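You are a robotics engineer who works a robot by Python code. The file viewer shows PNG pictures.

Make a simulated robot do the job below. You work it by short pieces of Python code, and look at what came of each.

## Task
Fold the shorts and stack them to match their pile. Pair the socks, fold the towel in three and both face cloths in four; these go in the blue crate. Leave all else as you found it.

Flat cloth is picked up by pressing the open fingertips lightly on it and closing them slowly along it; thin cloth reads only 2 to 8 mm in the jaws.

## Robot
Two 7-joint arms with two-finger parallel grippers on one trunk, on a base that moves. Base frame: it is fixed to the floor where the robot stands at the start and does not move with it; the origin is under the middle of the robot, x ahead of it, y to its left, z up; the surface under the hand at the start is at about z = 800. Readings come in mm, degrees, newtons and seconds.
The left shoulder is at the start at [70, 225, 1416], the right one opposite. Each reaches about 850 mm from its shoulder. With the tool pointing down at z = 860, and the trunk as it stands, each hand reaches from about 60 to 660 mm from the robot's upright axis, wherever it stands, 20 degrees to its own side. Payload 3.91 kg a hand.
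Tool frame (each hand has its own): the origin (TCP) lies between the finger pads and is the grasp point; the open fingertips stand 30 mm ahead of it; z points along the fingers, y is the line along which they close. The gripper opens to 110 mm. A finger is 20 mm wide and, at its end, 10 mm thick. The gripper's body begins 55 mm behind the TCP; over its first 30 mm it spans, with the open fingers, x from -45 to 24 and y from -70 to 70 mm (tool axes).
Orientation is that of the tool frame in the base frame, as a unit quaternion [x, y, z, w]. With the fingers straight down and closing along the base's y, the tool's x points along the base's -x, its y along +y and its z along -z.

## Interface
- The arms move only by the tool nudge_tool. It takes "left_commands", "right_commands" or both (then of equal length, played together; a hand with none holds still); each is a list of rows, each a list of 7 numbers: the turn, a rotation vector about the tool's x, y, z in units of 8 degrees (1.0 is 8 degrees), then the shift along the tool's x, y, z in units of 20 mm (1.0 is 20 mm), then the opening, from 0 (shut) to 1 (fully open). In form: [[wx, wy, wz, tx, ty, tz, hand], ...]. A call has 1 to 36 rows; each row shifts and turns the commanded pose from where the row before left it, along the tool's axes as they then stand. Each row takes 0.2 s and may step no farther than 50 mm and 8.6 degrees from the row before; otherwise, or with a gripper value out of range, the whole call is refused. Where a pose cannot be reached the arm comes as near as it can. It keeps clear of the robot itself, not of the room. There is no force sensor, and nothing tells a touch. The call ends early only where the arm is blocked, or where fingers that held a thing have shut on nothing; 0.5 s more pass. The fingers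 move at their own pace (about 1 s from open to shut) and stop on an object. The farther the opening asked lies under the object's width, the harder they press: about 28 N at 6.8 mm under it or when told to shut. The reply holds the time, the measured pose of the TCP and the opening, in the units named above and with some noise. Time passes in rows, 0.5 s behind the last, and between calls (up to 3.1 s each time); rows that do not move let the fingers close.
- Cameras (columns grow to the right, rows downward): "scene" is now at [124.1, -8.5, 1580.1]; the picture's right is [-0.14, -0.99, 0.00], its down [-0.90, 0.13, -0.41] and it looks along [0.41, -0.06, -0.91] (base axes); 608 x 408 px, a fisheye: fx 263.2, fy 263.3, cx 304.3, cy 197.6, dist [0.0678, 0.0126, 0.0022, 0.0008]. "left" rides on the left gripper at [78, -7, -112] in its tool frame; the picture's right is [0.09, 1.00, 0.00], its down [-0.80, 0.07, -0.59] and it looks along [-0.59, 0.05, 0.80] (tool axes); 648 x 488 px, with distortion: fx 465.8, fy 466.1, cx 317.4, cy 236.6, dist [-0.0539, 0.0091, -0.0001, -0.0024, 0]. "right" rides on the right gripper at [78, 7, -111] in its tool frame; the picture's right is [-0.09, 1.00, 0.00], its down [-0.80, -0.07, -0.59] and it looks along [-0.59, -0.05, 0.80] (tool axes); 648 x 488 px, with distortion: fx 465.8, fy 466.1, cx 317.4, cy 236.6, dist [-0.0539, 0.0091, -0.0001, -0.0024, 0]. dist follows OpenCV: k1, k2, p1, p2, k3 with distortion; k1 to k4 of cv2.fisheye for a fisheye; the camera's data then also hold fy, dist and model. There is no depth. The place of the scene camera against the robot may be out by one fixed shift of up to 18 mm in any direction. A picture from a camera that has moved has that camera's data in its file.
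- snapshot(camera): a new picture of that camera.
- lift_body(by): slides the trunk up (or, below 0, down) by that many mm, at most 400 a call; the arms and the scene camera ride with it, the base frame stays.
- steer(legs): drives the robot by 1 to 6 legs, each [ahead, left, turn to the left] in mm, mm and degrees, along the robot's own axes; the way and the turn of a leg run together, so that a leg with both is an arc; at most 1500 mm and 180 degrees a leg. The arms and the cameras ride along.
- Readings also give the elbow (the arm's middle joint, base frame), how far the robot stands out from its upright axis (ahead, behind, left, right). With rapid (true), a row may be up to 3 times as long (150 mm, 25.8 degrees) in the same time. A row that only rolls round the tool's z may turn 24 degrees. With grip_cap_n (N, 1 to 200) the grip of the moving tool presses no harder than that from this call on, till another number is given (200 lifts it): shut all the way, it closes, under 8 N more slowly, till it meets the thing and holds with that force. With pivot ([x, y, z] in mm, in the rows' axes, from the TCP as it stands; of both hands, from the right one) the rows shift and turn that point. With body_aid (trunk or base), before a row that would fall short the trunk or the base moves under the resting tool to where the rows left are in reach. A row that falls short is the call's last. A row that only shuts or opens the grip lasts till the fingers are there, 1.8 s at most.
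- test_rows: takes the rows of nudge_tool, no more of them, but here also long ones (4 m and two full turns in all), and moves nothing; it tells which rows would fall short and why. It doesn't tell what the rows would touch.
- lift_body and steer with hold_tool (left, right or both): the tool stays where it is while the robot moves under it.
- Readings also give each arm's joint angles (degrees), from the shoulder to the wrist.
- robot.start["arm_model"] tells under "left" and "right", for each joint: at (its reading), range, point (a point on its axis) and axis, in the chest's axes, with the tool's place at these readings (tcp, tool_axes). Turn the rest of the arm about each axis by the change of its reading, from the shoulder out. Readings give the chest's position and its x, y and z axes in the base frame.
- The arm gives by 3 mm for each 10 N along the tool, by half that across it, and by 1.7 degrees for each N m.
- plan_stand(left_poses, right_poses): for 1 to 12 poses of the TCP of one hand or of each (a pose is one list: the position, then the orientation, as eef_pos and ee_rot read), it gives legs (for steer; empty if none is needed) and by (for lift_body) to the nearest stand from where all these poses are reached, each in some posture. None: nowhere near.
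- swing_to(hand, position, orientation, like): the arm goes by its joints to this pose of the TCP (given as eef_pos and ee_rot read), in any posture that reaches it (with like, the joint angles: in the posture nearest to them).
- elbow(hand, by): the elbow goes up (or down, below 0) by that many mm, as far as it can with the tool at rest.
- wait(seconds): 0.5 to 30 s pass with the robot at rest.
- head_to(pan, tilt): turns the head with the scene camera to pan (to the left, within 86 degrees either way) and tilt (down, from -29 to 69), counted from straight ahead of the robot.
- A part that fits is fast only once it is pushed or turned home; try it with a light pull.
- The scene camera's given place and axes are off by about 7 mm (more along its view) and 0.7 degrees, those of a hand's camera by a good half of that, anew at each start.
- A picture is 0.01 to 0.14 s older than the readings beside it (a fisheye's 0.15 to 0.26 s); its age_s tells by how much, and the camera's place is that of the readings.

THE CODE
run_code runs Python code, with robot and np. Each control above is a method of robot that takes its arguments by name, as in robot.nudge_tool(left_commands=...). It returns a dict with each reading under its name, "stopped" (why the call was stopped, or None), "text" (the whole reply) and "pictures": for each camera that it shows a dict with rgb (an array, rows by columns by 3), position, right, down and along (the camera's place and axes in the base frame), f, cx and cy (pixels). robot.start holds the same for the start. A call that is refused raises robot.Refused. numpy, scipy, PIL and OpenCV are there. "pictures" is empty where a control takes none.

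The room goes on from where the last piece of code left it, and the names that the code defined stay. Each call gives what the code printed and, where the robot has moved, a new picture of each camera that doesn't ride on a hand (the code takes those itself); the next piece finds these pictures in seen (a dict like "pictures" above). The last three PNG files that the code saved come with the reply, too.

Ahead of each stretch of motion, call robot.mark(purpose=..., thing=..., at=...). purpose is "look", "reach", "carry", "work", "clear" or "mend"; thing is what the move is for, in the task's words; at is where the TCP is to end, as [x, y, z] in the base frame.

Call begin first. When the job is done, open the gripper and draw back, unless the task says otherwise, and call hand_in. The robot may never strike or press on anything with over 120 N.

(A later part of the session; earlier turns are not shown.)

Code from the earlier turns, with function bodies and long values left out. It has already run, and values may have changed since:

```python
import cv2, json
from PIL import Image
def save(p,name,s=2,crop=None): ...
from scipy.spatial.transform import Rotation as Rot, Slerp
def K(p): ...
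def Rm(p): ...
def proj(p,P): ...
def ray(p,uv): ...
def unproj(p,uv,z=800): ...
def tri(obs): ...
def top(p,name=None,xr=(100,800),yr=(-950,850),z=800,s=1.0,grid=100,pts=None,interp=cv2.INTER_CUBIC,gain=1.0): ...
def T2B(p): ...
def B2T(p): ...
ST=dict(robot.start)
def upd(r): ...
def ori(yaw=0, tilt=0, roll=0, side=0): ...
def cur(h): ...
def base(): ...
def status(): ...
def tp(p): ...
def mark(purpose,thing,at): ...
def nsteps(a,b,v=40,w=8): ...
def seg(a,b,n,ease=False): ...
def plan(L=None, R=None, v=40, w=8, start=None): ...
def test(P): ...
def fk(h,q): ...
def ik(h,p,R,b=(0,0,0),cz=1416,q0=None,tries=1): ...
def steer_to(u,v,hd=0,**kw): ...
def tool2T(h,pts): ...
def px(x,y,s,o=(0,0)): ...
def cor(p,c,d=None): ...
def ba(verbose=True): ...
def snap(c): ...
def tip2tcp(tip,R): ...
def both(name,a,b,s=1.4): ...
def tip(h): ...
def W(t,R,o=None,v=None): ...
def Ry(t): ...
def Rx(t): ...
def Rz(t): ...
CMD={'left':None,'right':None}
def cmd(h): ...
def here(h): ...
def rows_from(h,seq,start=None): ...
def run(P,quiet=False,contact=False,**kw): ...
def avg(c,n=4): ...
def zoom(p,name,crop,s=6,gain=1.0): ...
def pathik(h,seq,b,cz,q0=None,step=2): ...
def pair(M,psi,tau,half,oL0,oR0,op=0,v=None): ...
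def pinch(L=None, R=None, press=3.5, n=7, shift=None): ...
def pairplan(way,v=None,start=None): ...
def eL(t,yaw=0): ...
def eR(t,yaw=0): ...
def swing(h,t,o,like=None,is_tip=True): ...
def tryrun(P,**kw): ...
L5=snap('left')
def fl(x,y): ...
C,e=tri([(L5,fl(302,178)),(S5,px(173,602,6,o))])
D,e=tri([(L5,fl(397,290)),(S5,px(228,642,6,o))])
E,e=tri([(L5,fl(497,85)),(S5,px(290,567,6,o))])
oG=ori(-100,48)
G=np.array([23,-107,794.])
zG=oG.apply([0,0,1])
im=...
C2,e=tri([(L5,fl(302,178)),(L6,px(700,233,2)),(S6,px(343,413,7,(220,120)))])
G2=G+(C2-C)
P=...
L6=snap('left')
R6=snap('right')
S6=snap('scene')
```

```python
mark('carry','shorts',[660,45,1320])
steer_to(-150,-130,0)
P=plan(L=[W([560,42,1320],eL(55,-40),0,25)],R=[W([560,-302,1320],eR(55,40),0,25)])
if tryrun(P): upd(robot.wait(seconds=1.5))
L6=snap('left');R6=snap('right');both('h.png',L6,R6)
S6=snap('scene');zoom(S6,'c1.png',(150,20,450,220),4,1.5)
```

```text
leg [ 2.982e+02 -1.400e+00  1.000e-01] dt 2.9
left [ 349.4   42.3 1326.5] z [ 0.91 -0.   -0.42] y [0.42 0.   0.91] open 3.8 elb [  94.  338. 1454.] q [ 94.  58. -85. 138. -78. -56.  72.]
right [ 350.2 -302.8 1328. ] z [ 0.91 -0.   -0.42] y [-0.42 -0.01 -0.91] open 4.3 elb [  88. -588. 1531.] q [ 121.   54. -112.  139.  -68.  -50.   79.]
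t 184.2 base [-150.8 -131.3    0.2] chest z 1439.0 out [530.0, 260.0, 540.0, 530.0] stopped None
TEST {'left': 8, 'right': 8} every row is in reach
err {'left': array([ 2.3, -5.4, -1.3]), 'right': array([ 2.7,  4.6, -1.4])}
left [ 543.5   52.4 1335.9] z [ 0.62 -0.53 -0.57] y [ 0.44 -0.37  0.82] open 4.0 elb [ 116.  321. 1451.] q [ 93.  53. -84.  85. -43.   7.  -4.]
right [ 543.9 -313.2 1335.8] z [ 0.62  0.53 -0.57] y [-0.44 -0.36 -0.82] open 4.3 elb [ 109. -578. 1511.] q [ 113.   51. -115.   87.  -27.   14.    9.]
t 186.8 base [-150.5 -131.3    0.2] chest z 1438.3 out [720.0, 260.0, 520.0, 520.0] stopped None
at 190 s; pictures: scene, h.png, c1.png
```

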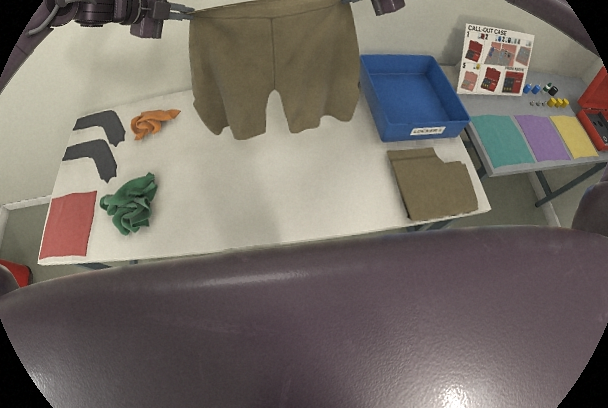

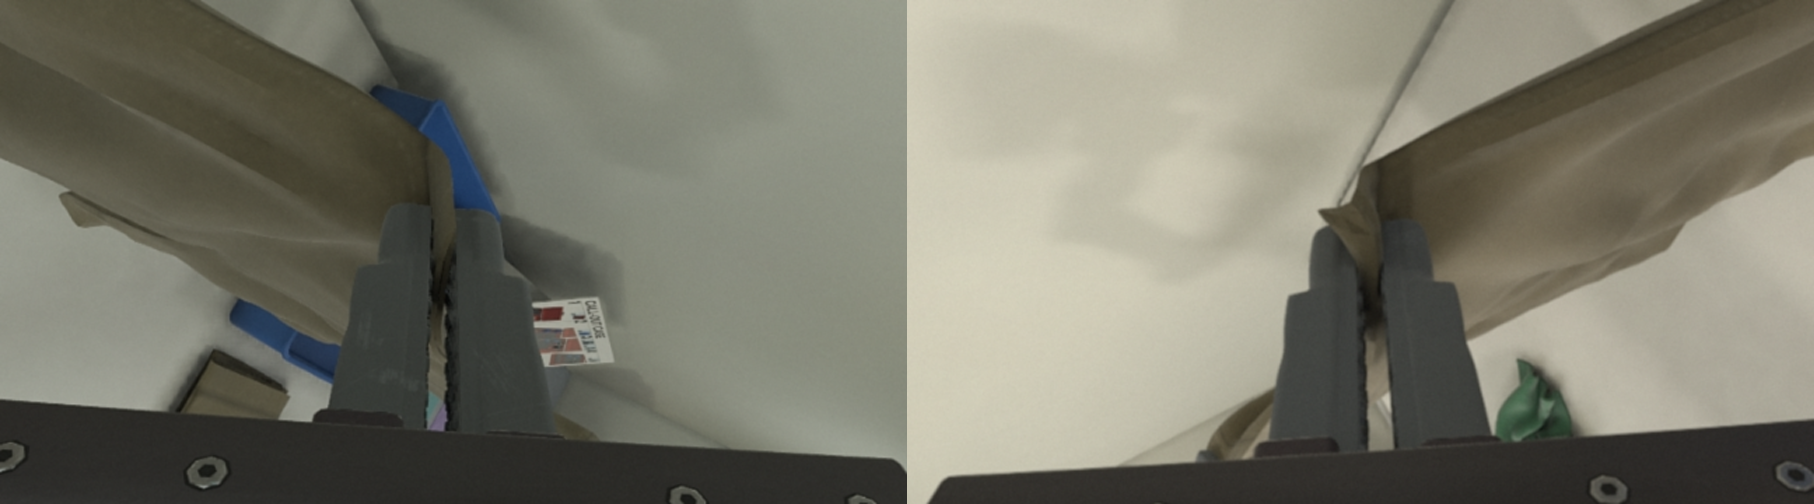

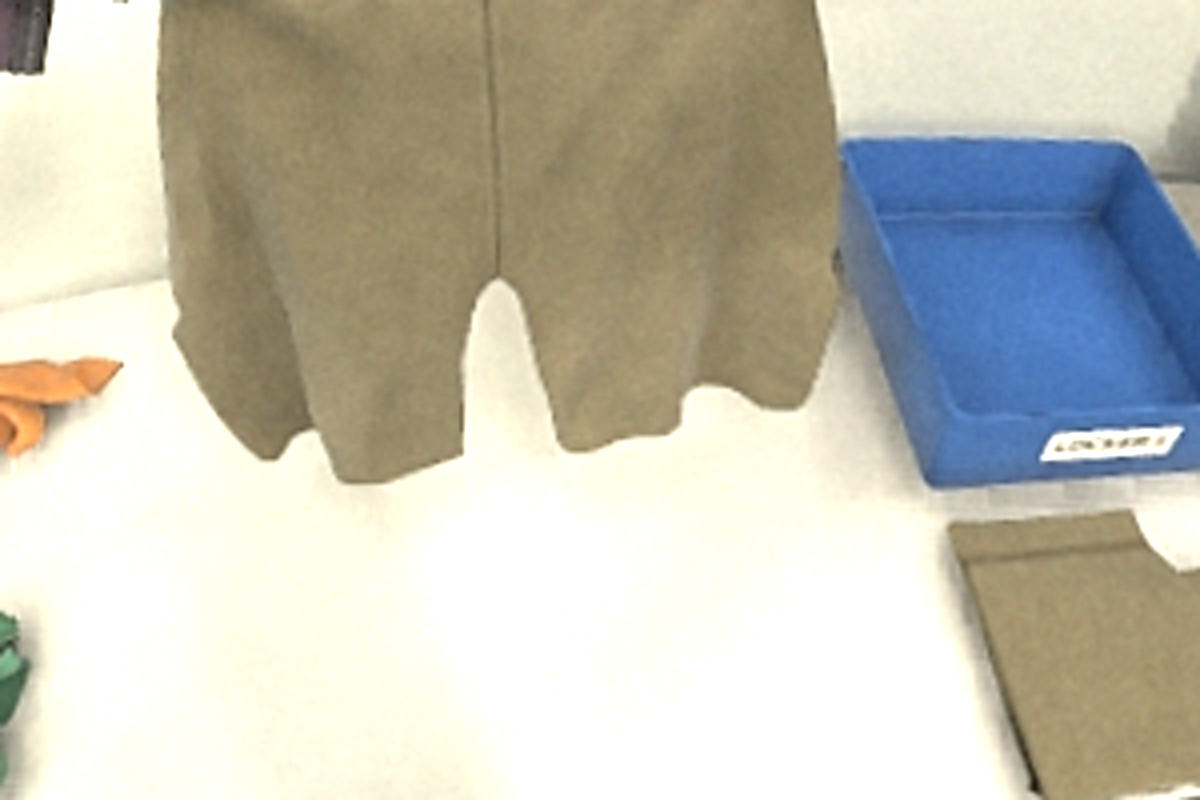

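```python
CMD['left']=(tip2tcp([560,42,1320],eL(55,-40)),eL(55,-40)); CMD['right']=(tip2tcp([560,-302,1320],eR(55,40)),eR(55,40))
vl,vr=33,-293
P=plan(L=[W([600,vl,1312],eL(58,-38),0,20),W([700,vl,1290],eL(62,-35),0,20),W([690,vl,1250],eL(62,-35),0,20),W([600,vl+2,1185],eL(62,-28),0,28),W([330,vl+6,935],eL(68,-6),0,32),W([200,vl+7,822],eL(80,0),0,22)],
       R=[W([600,vr,1312],eR(58,38),0,20),W([700,vr,1290],eR(62,35),0,20),W([690,vr,1250],eR(62,35),0,20),W([600,vr-2,1185],eR(62,28),0,28),W([335,vr-6,935],eR(68,6),0,32),W([210,vr-7,822],eR(80,0),0,22)])
r=test(P)
```

```text
TEST {'left': 38, 'right': 38} every row is in reach
at 192 s; pictures: scene
```

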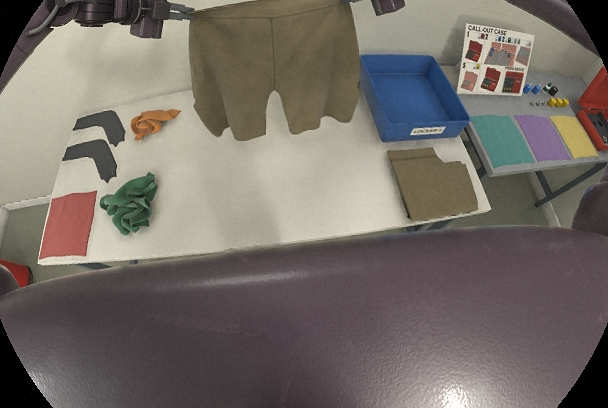

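```python
mark('carry','shorts',tip2tcp([200,40,822],eL(80)))
if run({h:s[:9] for h,s in P.items()},quiet=True,contact=True):
    run({h:s[9:] for h,s in P.items()})
L6=snap('left');R6=snap('right');both('h.png',L6,R6)
S6=avg('scene');top(S6,'t0.png',xr=(130,800),yr=(-560,320),s=1.5,gain=1.3)
```

```text
err {'left': array([-0.3, -1.1, -1. ]), 'right': array([2. , 0.6, 0.2])}
left [170.1  38.9 826.2] z [ 0.98  0.   -0.18] y [0.18 0.   0.98] open 3.8 elb [ -96.  137. 1143.] q [ -4.  12. -82.  37.  79.   3. -26.]
right [ 182.5 -299.4  827.4] z [ 0.98 -0.   -0.18] y [-0.18  0.   -0.98] open 4.3 elb [ -86. -400. 1142.] q [ -1.  12. -85.  37.  79.  -0. -25.]
t 201.4 base [-150.5 -131.3    0.2] chest z 1439.6 out [360.0, 260.0, 340.0, 340.0] stopped None
at 201 s; pictures: scene, h.png, t0.png
```

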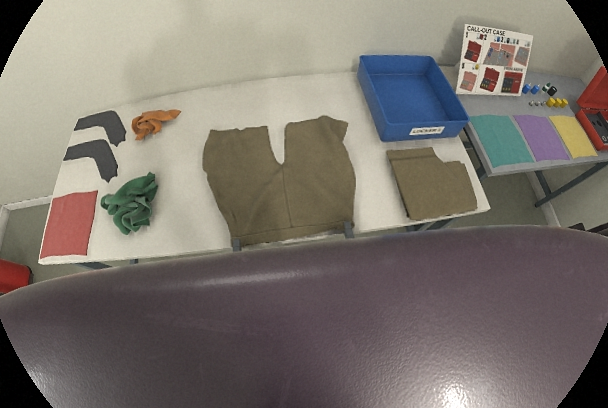

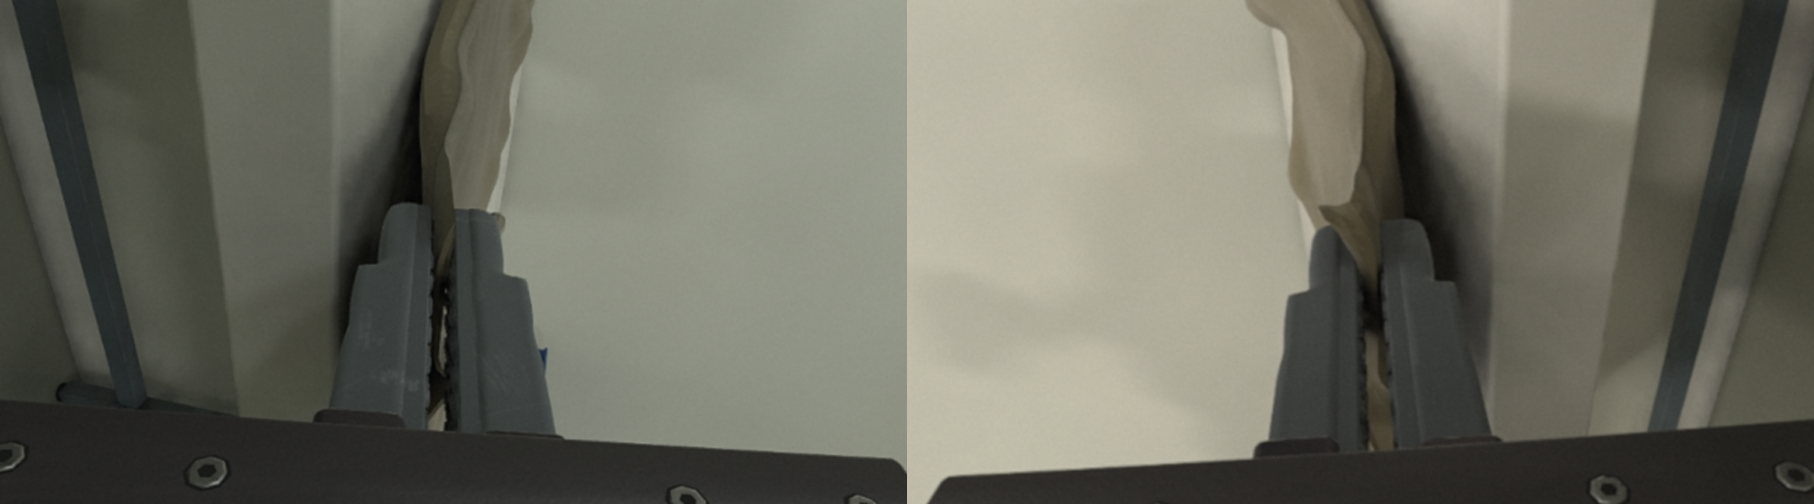

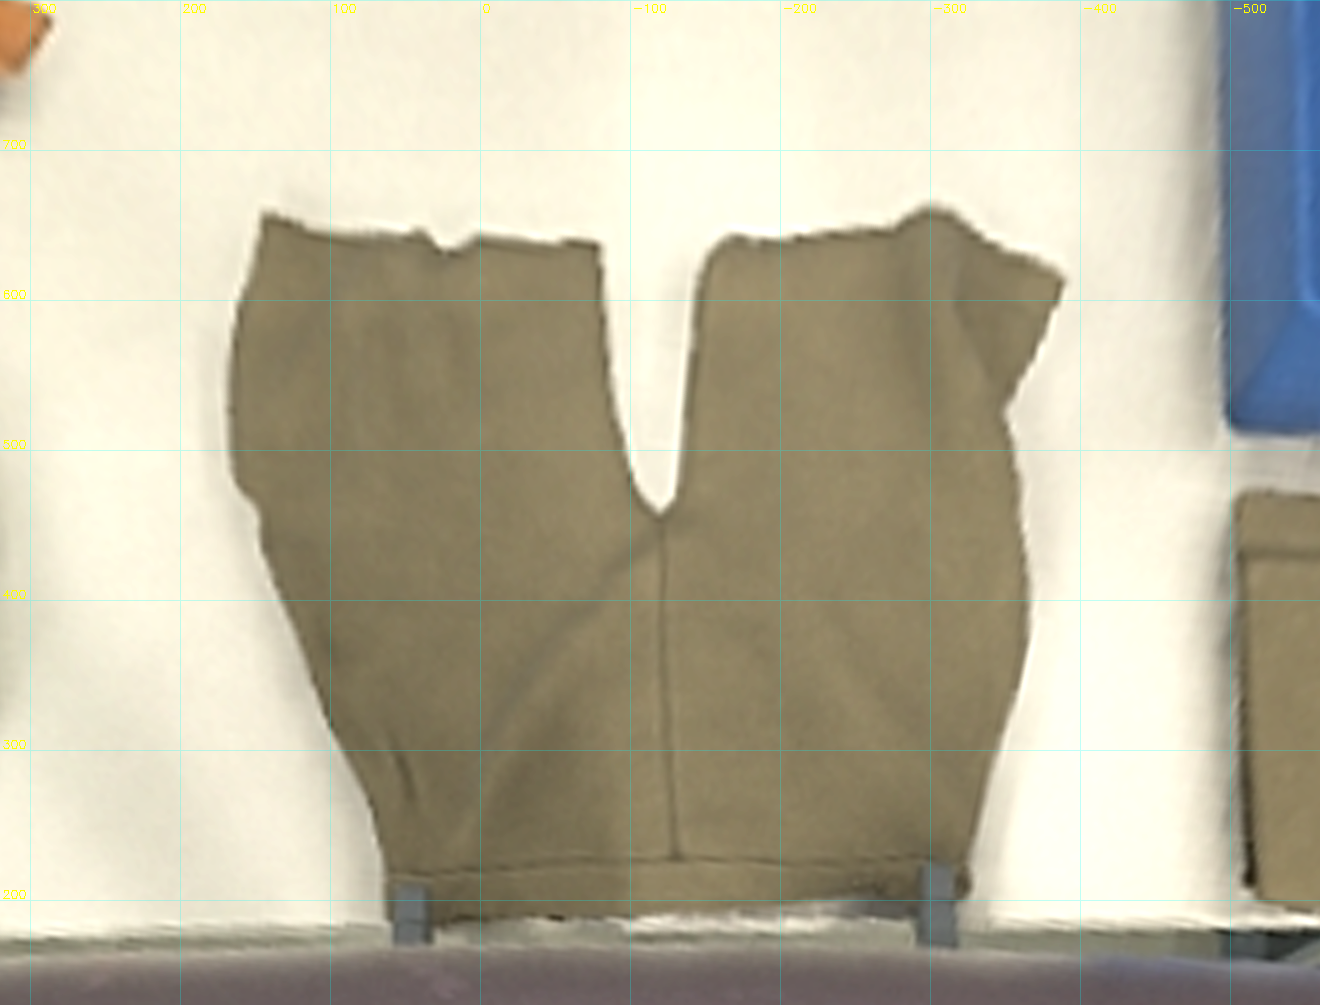

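```python
def rollL(t,r): return eL(t)*Rot.from_euler('z',r,degrees=True)
print('cam dir after roll',rollL(55,90).apply([1,0,0]).round(2),rollL(55,-90).apply([1,0,0]).round(2))
for b_,cz in(((-80,-50,28),1280),((-60,-60,25),1280),((-100,-40,30),1250)):
    print('--',b_,cz)
    for h,t,o,q0 in(('left',[200,40,822],eL(50),[-30,30,-40,110,40,-30,-60]),('right',[625,140,803],ori(0,30),[40,0,-20,50,0,-60,20]),('right',[630,-425,803],ori(-10,20),[40,10,0,50,0,-60,20])):
        print(h,t,*ik(h,tip2tcp(t,o),o,b=b_,cz=cz,q0=q0,tries=2))
    e=(b_[0],b_[1]-200,b_[2])
    for h,t,o,q0 in(('left',[200,-200,830],rollL(55,110),[-30,30,-40,110,40,-30,-150]),('left',[200,-200,830],rollL(55,-110),[-30,30,-40,110,40,-30,-150]),('right',[625,-310,815],Rx(28)*ori(0,30),[40,10,0,50,0,-60,20])):
        print(' end',h,t,*ik(h,tip2tcp(t,o),o,b=e,cz=cz,q0=q0,tries=2))
```

```text
cam dir after roll [0.57 0.   0.82] [-0.57  0.   -0.82]
-- (-80, -50, 28) 1280
left [200, 40, 822] 0.0 [ -25.   21.  -62.  116.   41.  -29. -100.]
right [625, 140, 803] 0.0 [ 40.  -3. -26.  43.  18. -60.  35.]
right [630, -425, 803] 0.0 [ 15.  22.  49.  65. -20. -71.   6.]
 end left [200, -200, 830] 0.0 [-62. -17. -32. 114.   2.  -9. 117.]
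 end left [200, -200, 830] 0.0 [-34.  13. -59. 112.  38. -17.   3.]
 end right [625, -310, 815] 0.0 [ 16.  -5.  45.  80. -38. -60.  27.]
-- (-60, -60, 25) 1280
left [200, 40, 822] 0.0 [-31.  24. -60. 119.  42. -25. -99.]
right [625, 140, 803] 0.0 [ 41.  -7. -30.  40.  20. -60.  36.]
right [630, -425, 803] 0.0 [ 15.  17.  46.  71. -19. -73.   6.]
 end left [200, -200, 830] 31.9 [  37.   18. -134.  108.   81.  -53. -169.]
 end left [200, -200, 830] 0.0 [-45.  11. -51. 116.  32. -12.  -0.]
 end right [625, -310, 815] 0.0 [ 13.  -5.  37.  83. -37. -58.  32.]
-- (-100, -40, 30) 1250
left [200, 40, 822] 0.0 [ -25.   15.  -63.  117.   43.  -33. -107.]
right [625, 140, 803] 0.0 [ 39.   1. -23.  49.  18. -65.  33.]
right [630, -425, 803] 0.0 [ 18.  25.  52.  64. -20. -74.   3.]
 end left [200, -200, 830] 16.5 [  46.    6. -135.  107.   81.  -66. -169.]
 end left [200, -200, 830] 0.0 [-38.   5. -57. 114.  34. -19.  -7.]
 end right [625, -310, 815] 0.0 [ 22.  -5.  52.  81. -39. -66.  24.]
at 201 s; pictures: none, as the robot has not moved
```

```python
mark('carry','shorts',tip2tcp([178,40,815],eL(65)))
P=plan(L=[W([178,40,816],eL(76),0,12),W([178,40,816],eL(72),0,-3),W([178,40,816],eL(66),0,-3),W([178,40,816],eL(60),0,-3),W([178,40,816],eL(58),0,-3)],
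       R=[W([182,-302,814],eR(80),0,12),W([182,-302,814],eR(80),40,-3),W([135,-302,825],eR(75),40,20),W([200,-310,915],eR(45),20,35),W([380,-320,930],ori(40,25),0,40)])
if tryrun(P):
    steer_to(-85,10,15,hold_tool='left')
    upd(robot.lift_body(by=float(1262-ST['chest position'][2]),hold_tool='both')); status()
S6=avg('scene');top(S6,'t0.png',xr=(130,800),yr=(-560,320),s=1.5,gain=1.3)
```

```text
TEST {'left': 21, 'right': 21} every row is in reach
err {'left': array([ 0.7, -0.4,  0. ]), 'right': array([-0.8,  0.5,  0.4])}
left [153.2  39.6 831.9] z [ 0.85 -0.   -0.53] y [0.53 0.   0.85] open 3.8 elb [-113.  237. 1176.] q [ -8.  32. -76.  78.  60. -14. -44.]
right [ 369.5 -327.6  957.6] z [ 0.33  0.27 -0.91] y [-0.65  0.76 -0.01] open 0.0 elb [  -8. -476. 1173.] q [ 11.  24. -12.  84. -59. -46.  33.]
t 207.2 base [-150.5 -131.3    0.2] chest z 1438.6 out [560.0, 260.0, 440.0, 410.0] stopped None
leg [ 83.8 131.8  14.8] dt 4.0
left [153.2  41.1 832.4] z [ 0.85  0.   -0.53] y [ 0.53 -0.    0.85] open 3.8 elb [-126.  264. 1144.] q [ -9.   9. -85.  64.  62.  -9. -59.]
right [468.1 -47.1 957.6] z [ 0.25  0.35 -0.91] y [-0.82  0.58 -0.  ] open 0.0 elb [ 141. -285. 1173.] q [ 11.  24. -12.  84. -59. -46.  32.]
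t 211.2 base [-83.1  12.5  14.5] chest z 1439.2 out [560.0, 260.0, 320.0, 410.0] stopped None
left [152.7  41.2 832.7] z [ 0.85  0.   -0.53] y [ 0.53 -0.    0.85] open 3.8 elb [-147.  318.  981.] q [-11.  20. -91. 108.  76. -20. -90.]
right [467.6 -46.6 958.4] z [ 0.25  0.34 -0.91] y [-0.82  0.58 -0.01] open 0.0 elb [ 234. -351. 1104.] q [ 38.  46. -32. 103. -84. -29.  81.]
t 214.3 base [-83.2  12.3  14.6] chest z 1264.3 out [550.0, 260.0, 370.0, 520.0] stopped None
at 214 s; pictures: scene, t0.png
```

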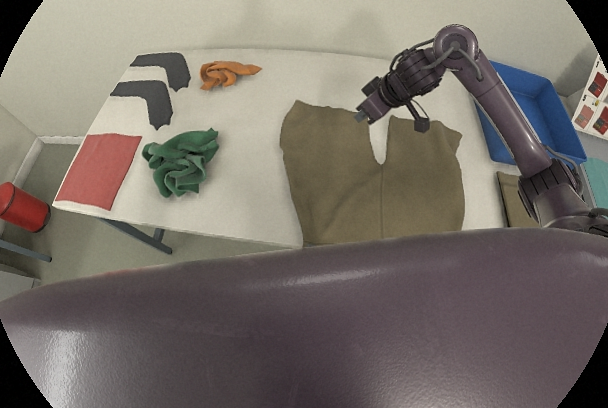

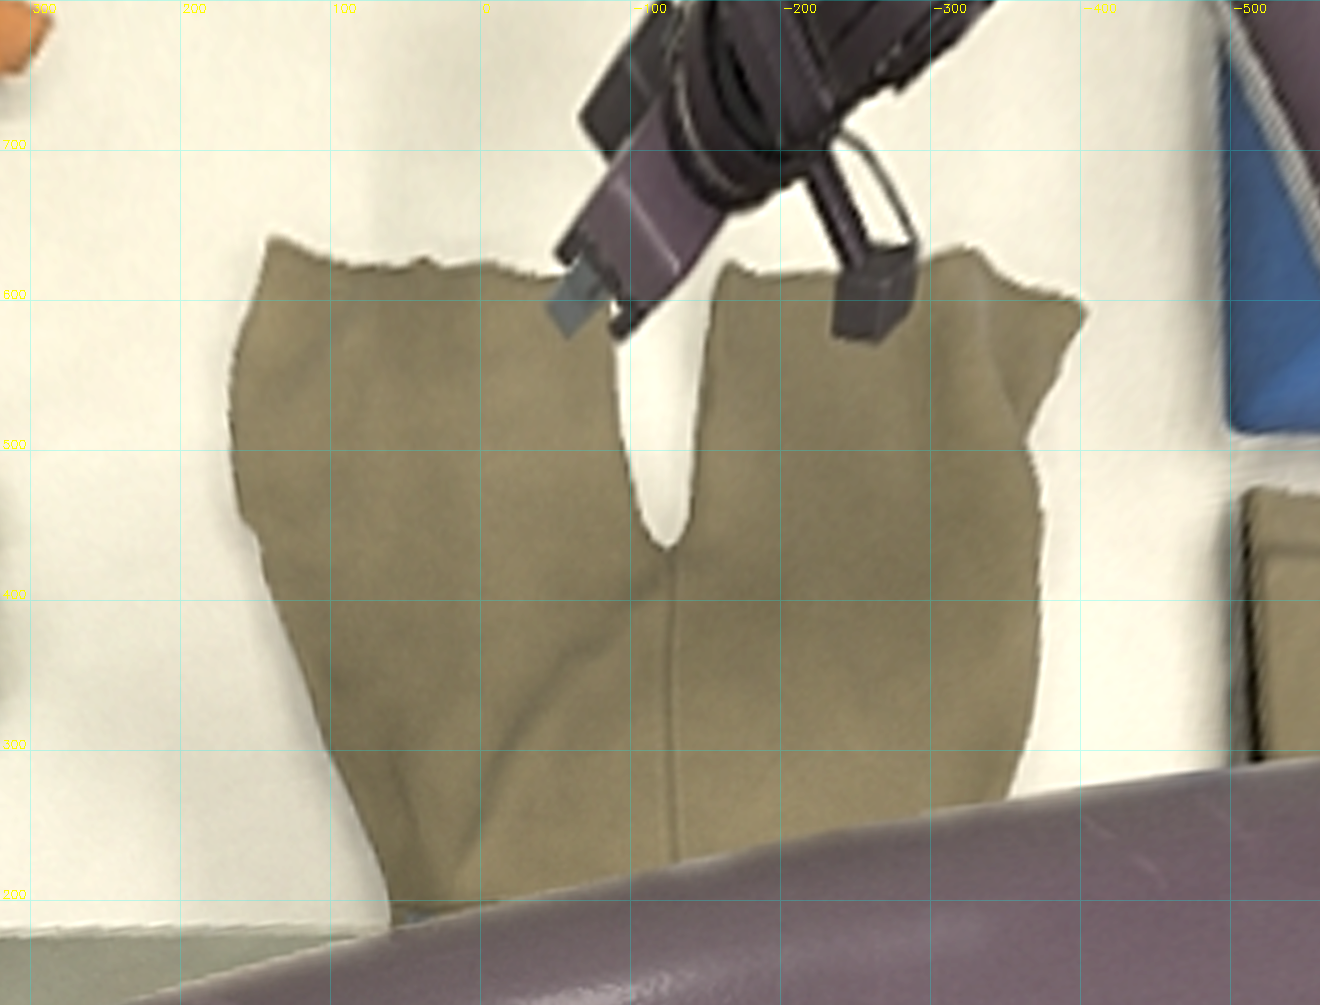

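```python
CMD['left']=CMD['right']=None
oS=ori(-50,22)
mark('work','shorts',tip2tcp([585,-383,804],oS))
P=plan(R=[W([520,-220,915],ori(5,24),0,40),W([568,-365,870],oS,0,30)])
Pall=plan(R=[W([520,-220,915],ori(5,24),0,40),W([568,-365,870],oS,0,30),W([585,-383,803],oS,0,30),W([612,-430,803],oS,0,30)]);test(Pall)
tryrun(P)
R6=snap('right');zoom(R6,'h.png',(0,0,648,340),1.6,1.5)
top(R6,'t0.png',xr=(480,680),yr=(-520,-260),z=803,s=3,grid=20,gain=1.4)
```

```text
TEST {'right': 19} every row is in reach
TEST {'right': 14} every row is in reach
err {'right': array([ 0.7, -0.2, -0.6])}
left [153.4  41.3 832.4] z [ 0.85  0.   -0.53] y [ 0.53 -0.    0.85] open 3.8 elb [-148.  319.  979.] q [-11.  21. -91. 108.  76. -20. -90.]
right [ 561.5 -356.6  897.2] z [ 0.24 -0.28 -0.93] y [0.77 0.64 0.  ] open 0.0 elb [ 225. -393. 1145.] q [ 42.  57. -36.  70. -78. -46. 148.]
t 217.5 base [-83.1  12.4  14.6] chest z 1262.1 out [580.0, 260.0, 370.0, 550.0] stopped None
at 217 s; pictures: scene, h.png, t0.png
```

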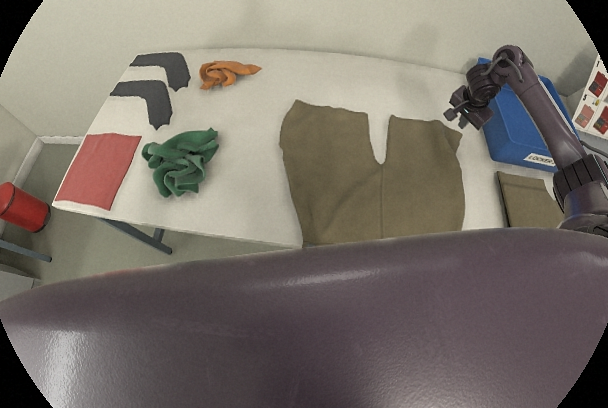

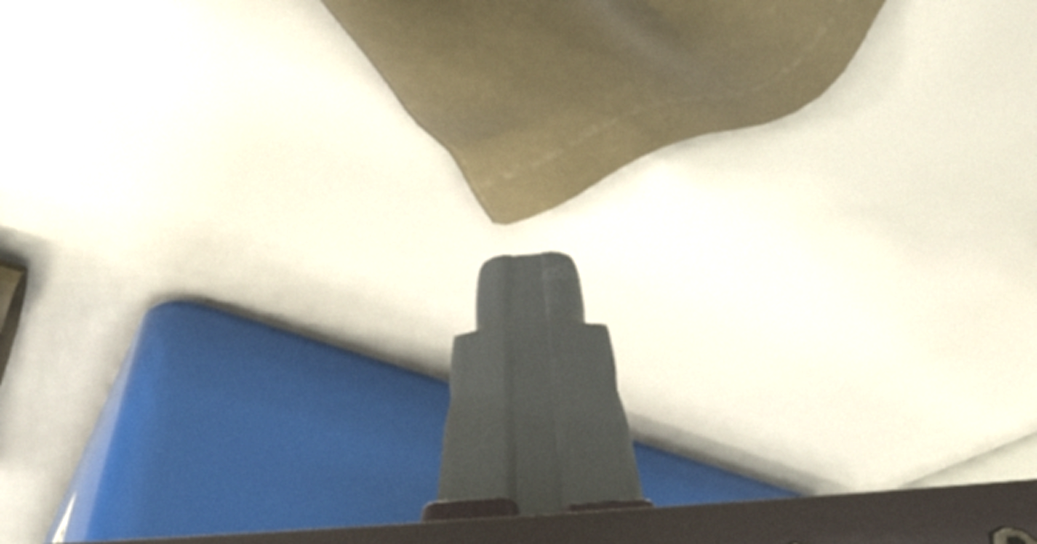

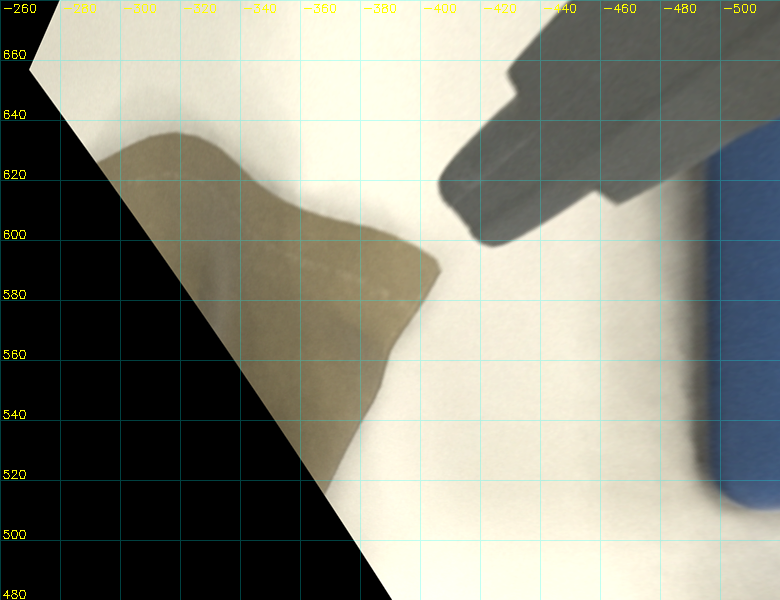

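```python
oS=ori(-57,23)
P=plan(R=[W([583,-386,822],oS,0,25),W([584,-388,804],oS,0,8),W([584,-388,804],oS,0,-1),W([613,-434,804],oS,0,10),W([605,-425,840],oS,0,20),W([590,-330,900],ori(-35,25),20,35)])
tryrun(P)
S6=avg('scene');top(S6,'t0.png',xr=(180,720),yr=(-520,260),s=1.5,gain=1.4)
```

```text
TEST {'right': 19} every row is in reach
err {'right': array([-0.6,  0.9,  0.3])}
left [153.2  41.5 832.4] z [ 0.85  0.   -0.53] y [ 0.53 -0.    0.85] open 3.8 elb [-147.  318.  979.] q [-11.  21. -91. 108.  76. -20. -90.]
right [ 579.  -321.8  927.5] z [ 0.35 -0.25 -0.91] y [ 0.57  0.82 -0.01] open 20.3 elb [ 228. -394. 1153.] q [ 45.  58. -39.  76. -77. -44. 137.]
t 221.8 base [-83.2  12.4  14.6] chest z 1262.0 out [600.0, 260.0, 370.0, 550.0] stopped None
at 222 s; pictures: scene, t0.png
```

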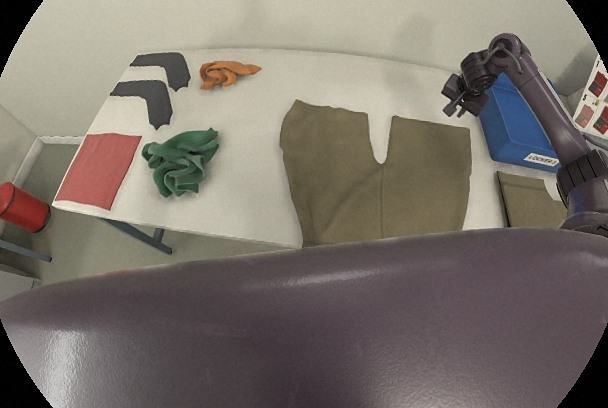

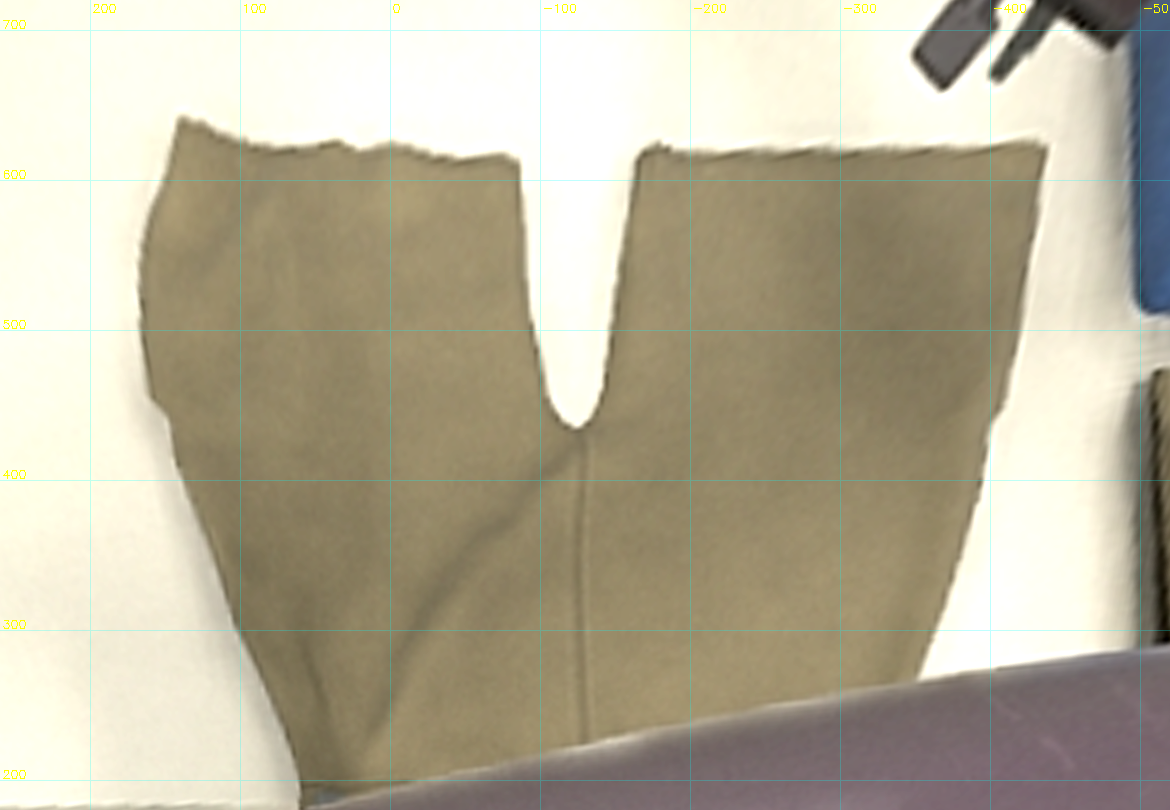

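```python
mark('reach','shorts',tip2tcp([615,135,815],ori(10,32)))
tryrun(plan(R=[W([560,-100,915],ori(-10,30),40,40),W([570,105,885],ori(12,33),50,35)]))
R6=snap('right');zoom(R6,'h.png',(0,0,648,340),2,1.4)
S6=avg('scene');zoom(S6,'c1.png',(260,80,380,190),7,1.5)
```

```text
TEST {'right': 12} every row is in reach
err {'right': array([0. , 0.1, 1.9])}
left [152.9  41.5 832.5] z [ 0.85  0.   -0.53] y [ 0.53 -0.    0.85] open 3.8 elb [-147.  318.  980.] q [-11.  20. -91. 108.  76. -20. -90.]
right [554.1 101.7 912.1] z [ 0.53  0.12 -0.84] y [-0.21  0.98  0.  ] open 50.2 elb [ 303. -213. 1120.] q [ 58.  21. -65.  74. -59. -53. 116.]
t 224.7 base [-83.2  12.3  14.5] chest z 1263.0 out [670.0, 260.0, 370.0, 400.0] stopped None
at 225 s; pictures: scene, h.png, c1.png
```

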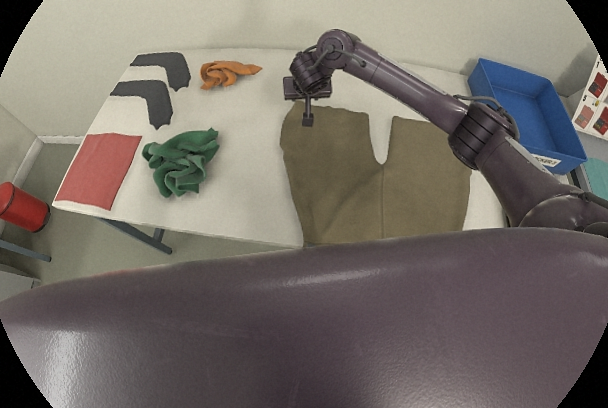

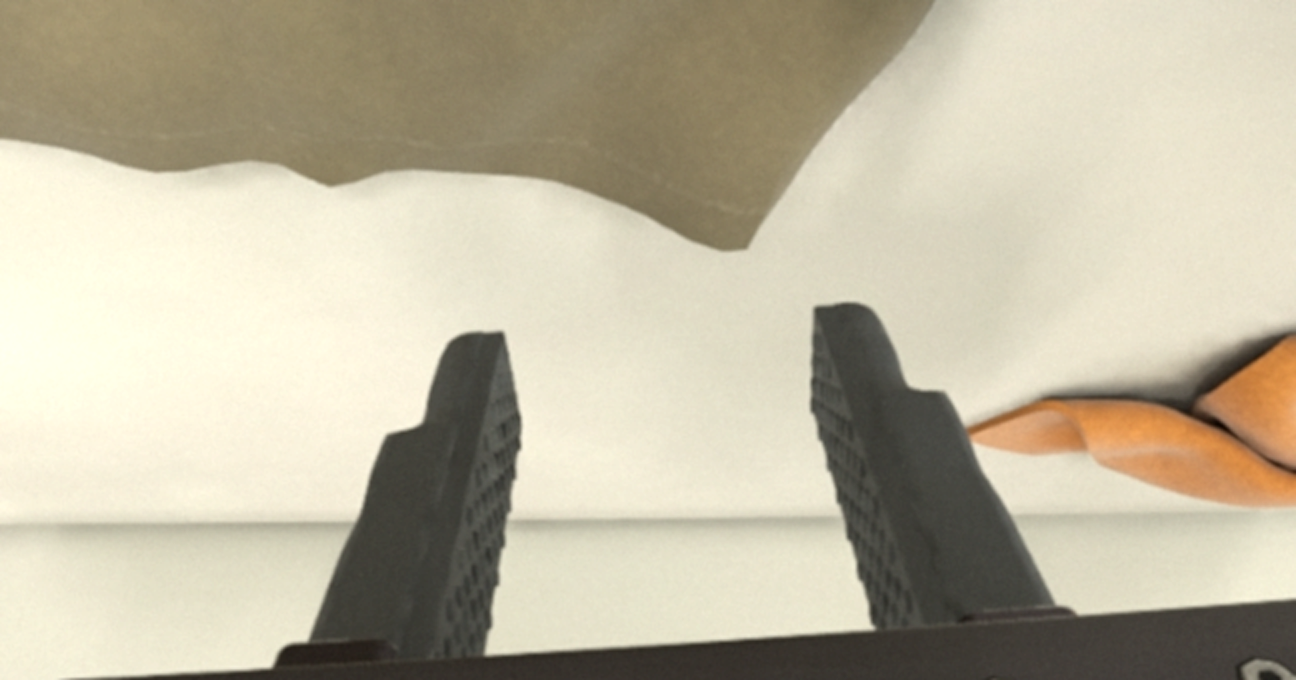

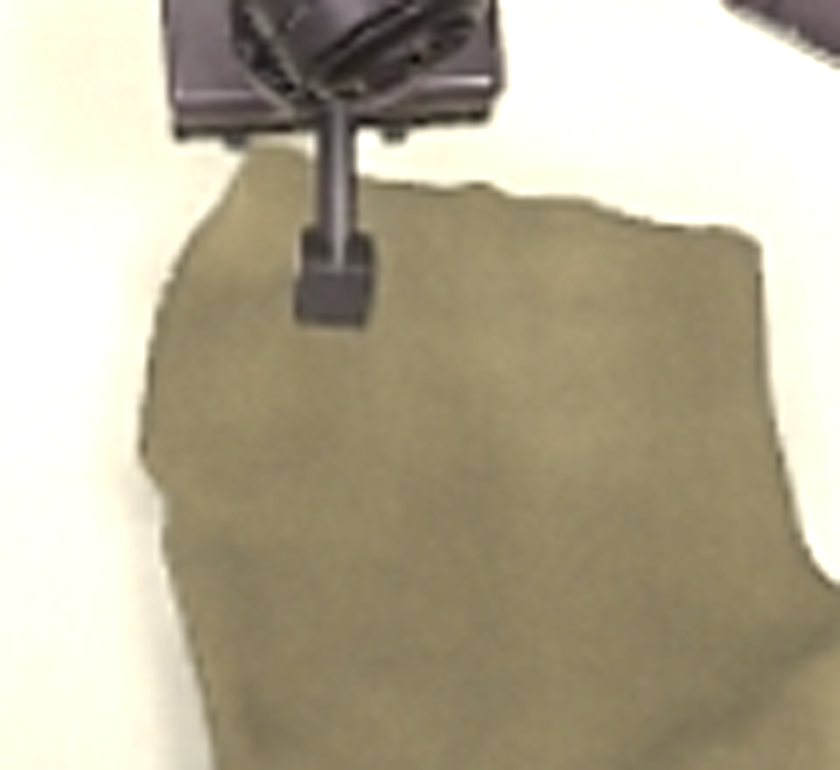

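```python
print(tri([(R6,px(745,248,2)),(S6,proj(S6,[642,140,800])[0])]))
print(tri([(R6,px(330,186,2)),(S6,proj(S6,[626,36,800])[0])]))
for z in (800,815,830): print(z,unproj(R6,[px(745,248,2),px(850,105,2),px(932,5,2),px(555,182,2)],z).round()[:,:2].tolist())
R6=avg('right',5);zoom(R6,'h.png',(220,0,500,150),5,1.7)
```

```text
(array([605.84578957, 134.41098495, 835.88565703]), [array([-1.3,  0.9]), array([-0.2,  0.1])])
(array([615.10614994,  37.33211239, 813.55042768]), [array([-3.1, -3.5]), array([-0.4, -0.6])])
800 [[656.0, 151.0], [595.0, 162.0], [565.0, 170.0], [630.0, 93.0]]
815 [[634.0, 144.0], [580.0, 154.0], [552.0, 161.0], [611.0, 92.0]]
830 [[613.0, 137.0], [564.0, 147.0], [539.0, 153.0], [592.0, 90.0]]
at 225 s; pictures: h.png
```

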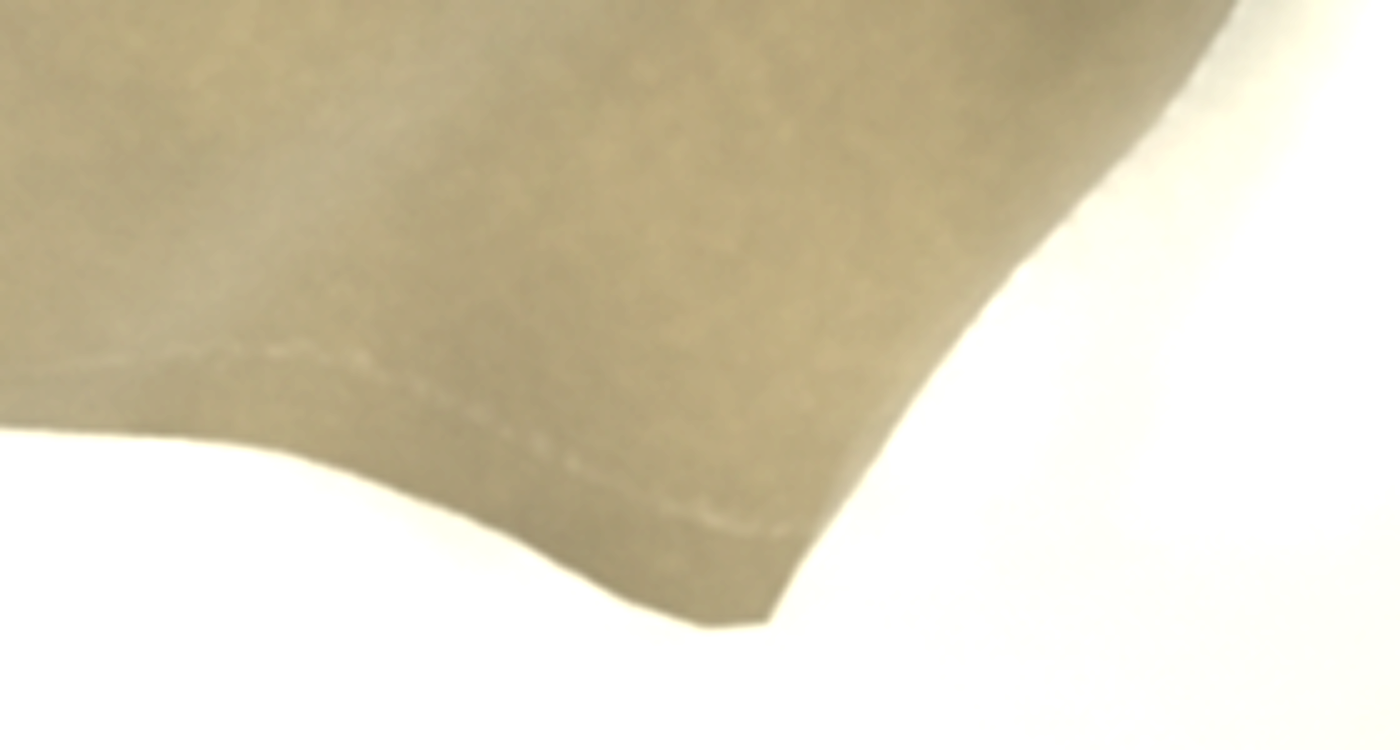

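```python
oH=ori(6,32)
run(plan(R=[W([588,134,850],oH,44,25)]),quiet=True)
pinch(R=([598,135,807.5],oH,44),press=2,n=6)
R6=snap('right');zoom(R6,'h.png',(100,0,560,340),2,1.4)
```

```text
right tip [598.6 135.2 808. ] open 6.8
at 235 s; pictures: scene, h.png
```

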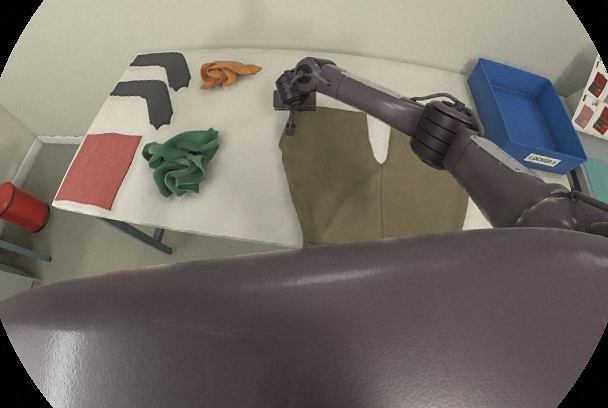

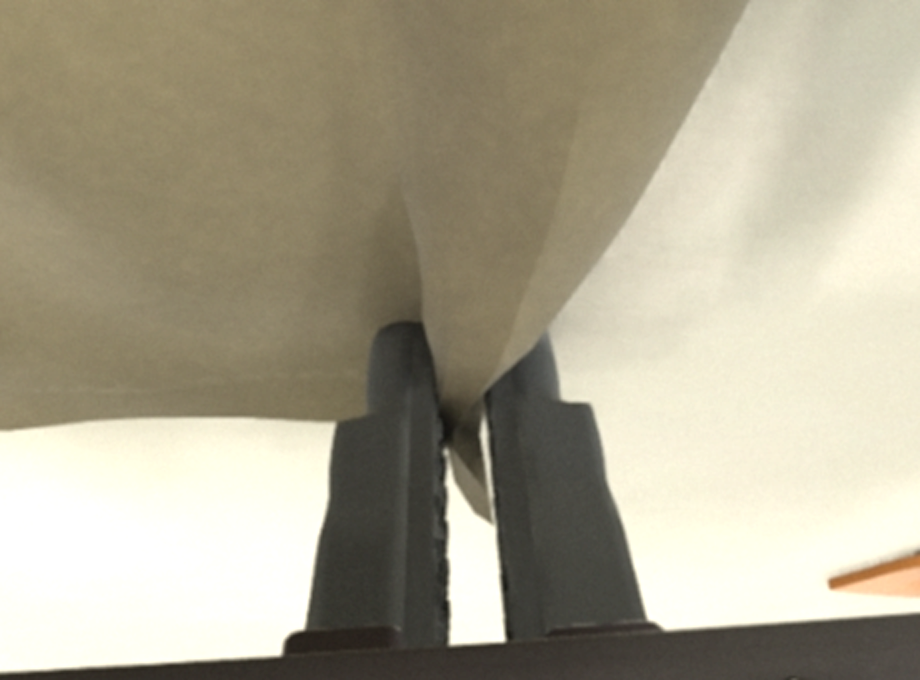

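```python
mark('work','shorts',tip2tcp([598,-170,980],oH))
P=plan(L=[W([178,34,835],rollL(56,8),0,12),W([180,2,888],rollL(52,40),0,20)],R=[W([600,130,835],oH,0,12),W([600,42,978],ori(4,38),0,28)])
if tryrun(P):
    steer_to(-83,-203,14.5)
S6=avg('scene',2);zoom(S6,'c1.png',(220,60,480,260),4,1.4)
```

```text
TEST {'left': 9, 'right': 9} left hand would fall short: row 8, 9 (row 8: the arm would meet the robot's body; short by 5.0 mm and 2.0 degrees; the last pose is in reach with the trunk moved by 50.0 mm; with body_aid the robot looks for a place from which the rows are in reach)
at 235 s; pictures: scene, c1.png
```

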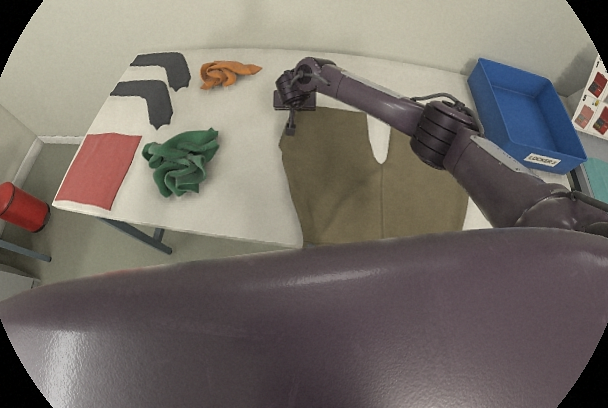

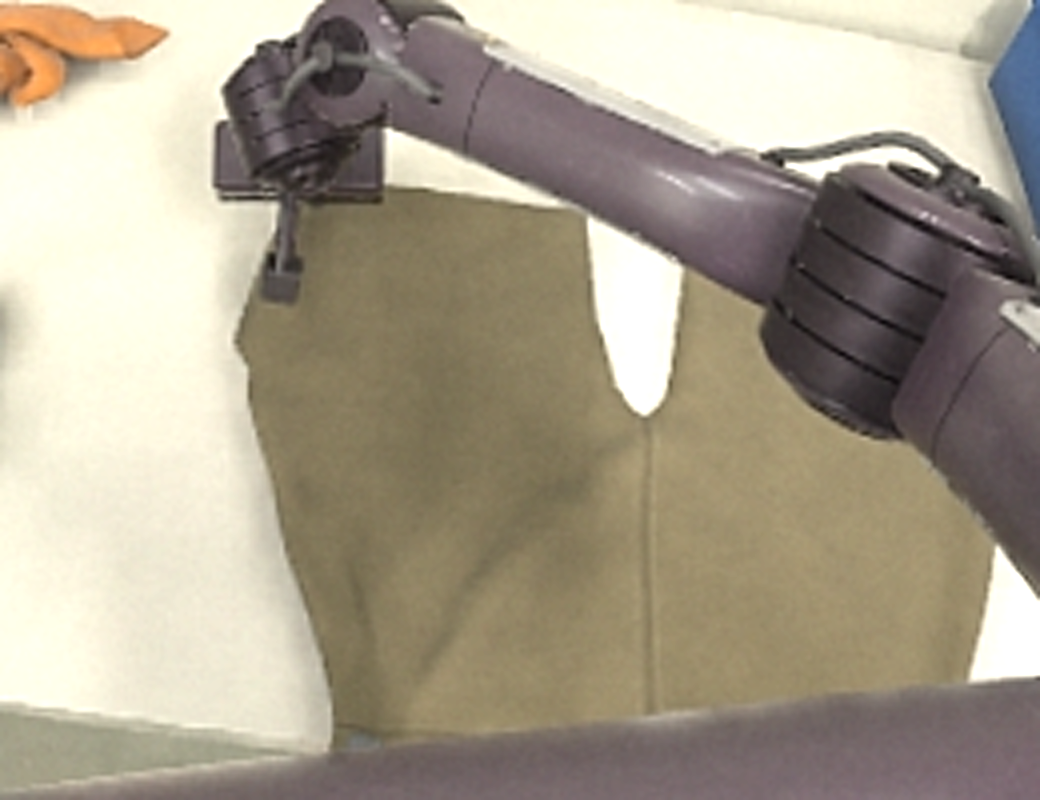

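```python
P=plan(L=[W([178,34,824],rollL(57,8),0,12),W([180,6,828],rollL(55,32),0,20)],R=[W([600,130,835],oH,0,12),W([600,50,905],ori(4,36),0,28)])
if tryrun(P,quiet=True):
    upd(robot.lift_body(by=65.))
    steer_to(-83,-208,14.5)
print(tip('left'),tip('right'))
S6=avg('scene',2);zoom(S6,'c1.png',(180,60,440,260),4,1.4)
L6=snap('left');R6=snap('right');both('h.png',L6,R6)
```

```text
TEST {'left': 7, 'right': 7} every row is in reach
leg [-5.520e+01 -2.133e+02 -1.000e-01] dt 2.6
left [ 158.7 -218.4  910.1] z [ 0.82  0.   -0.57] y [ 0.49 -0.53  0.69] open 3.8 elb [-181.   42. 1048.] q [ -20.   12.  -82.  107.   71.  -18. -132.]
right [ 585.3 -176.2  993.2] z [ 0.58  0.04 -0.81] y [-0.07  1.    0.  ] open 3.8 elb [ 305. -465. 1193.] q [ 59.  27. -63.  77. -59. -55. 121.]
t 241.5 base [ -82.2 -209.8   14.8] chest z 1327.4 out [680.0, 260.0, 320.0, 430.0] stopped None
[ 183.30903675 -218.23117024  892.90199151] [ 602.74157265 -174.96569569  968.82737194]
at 242 s; pictures: scene, c1.png, h.png
```

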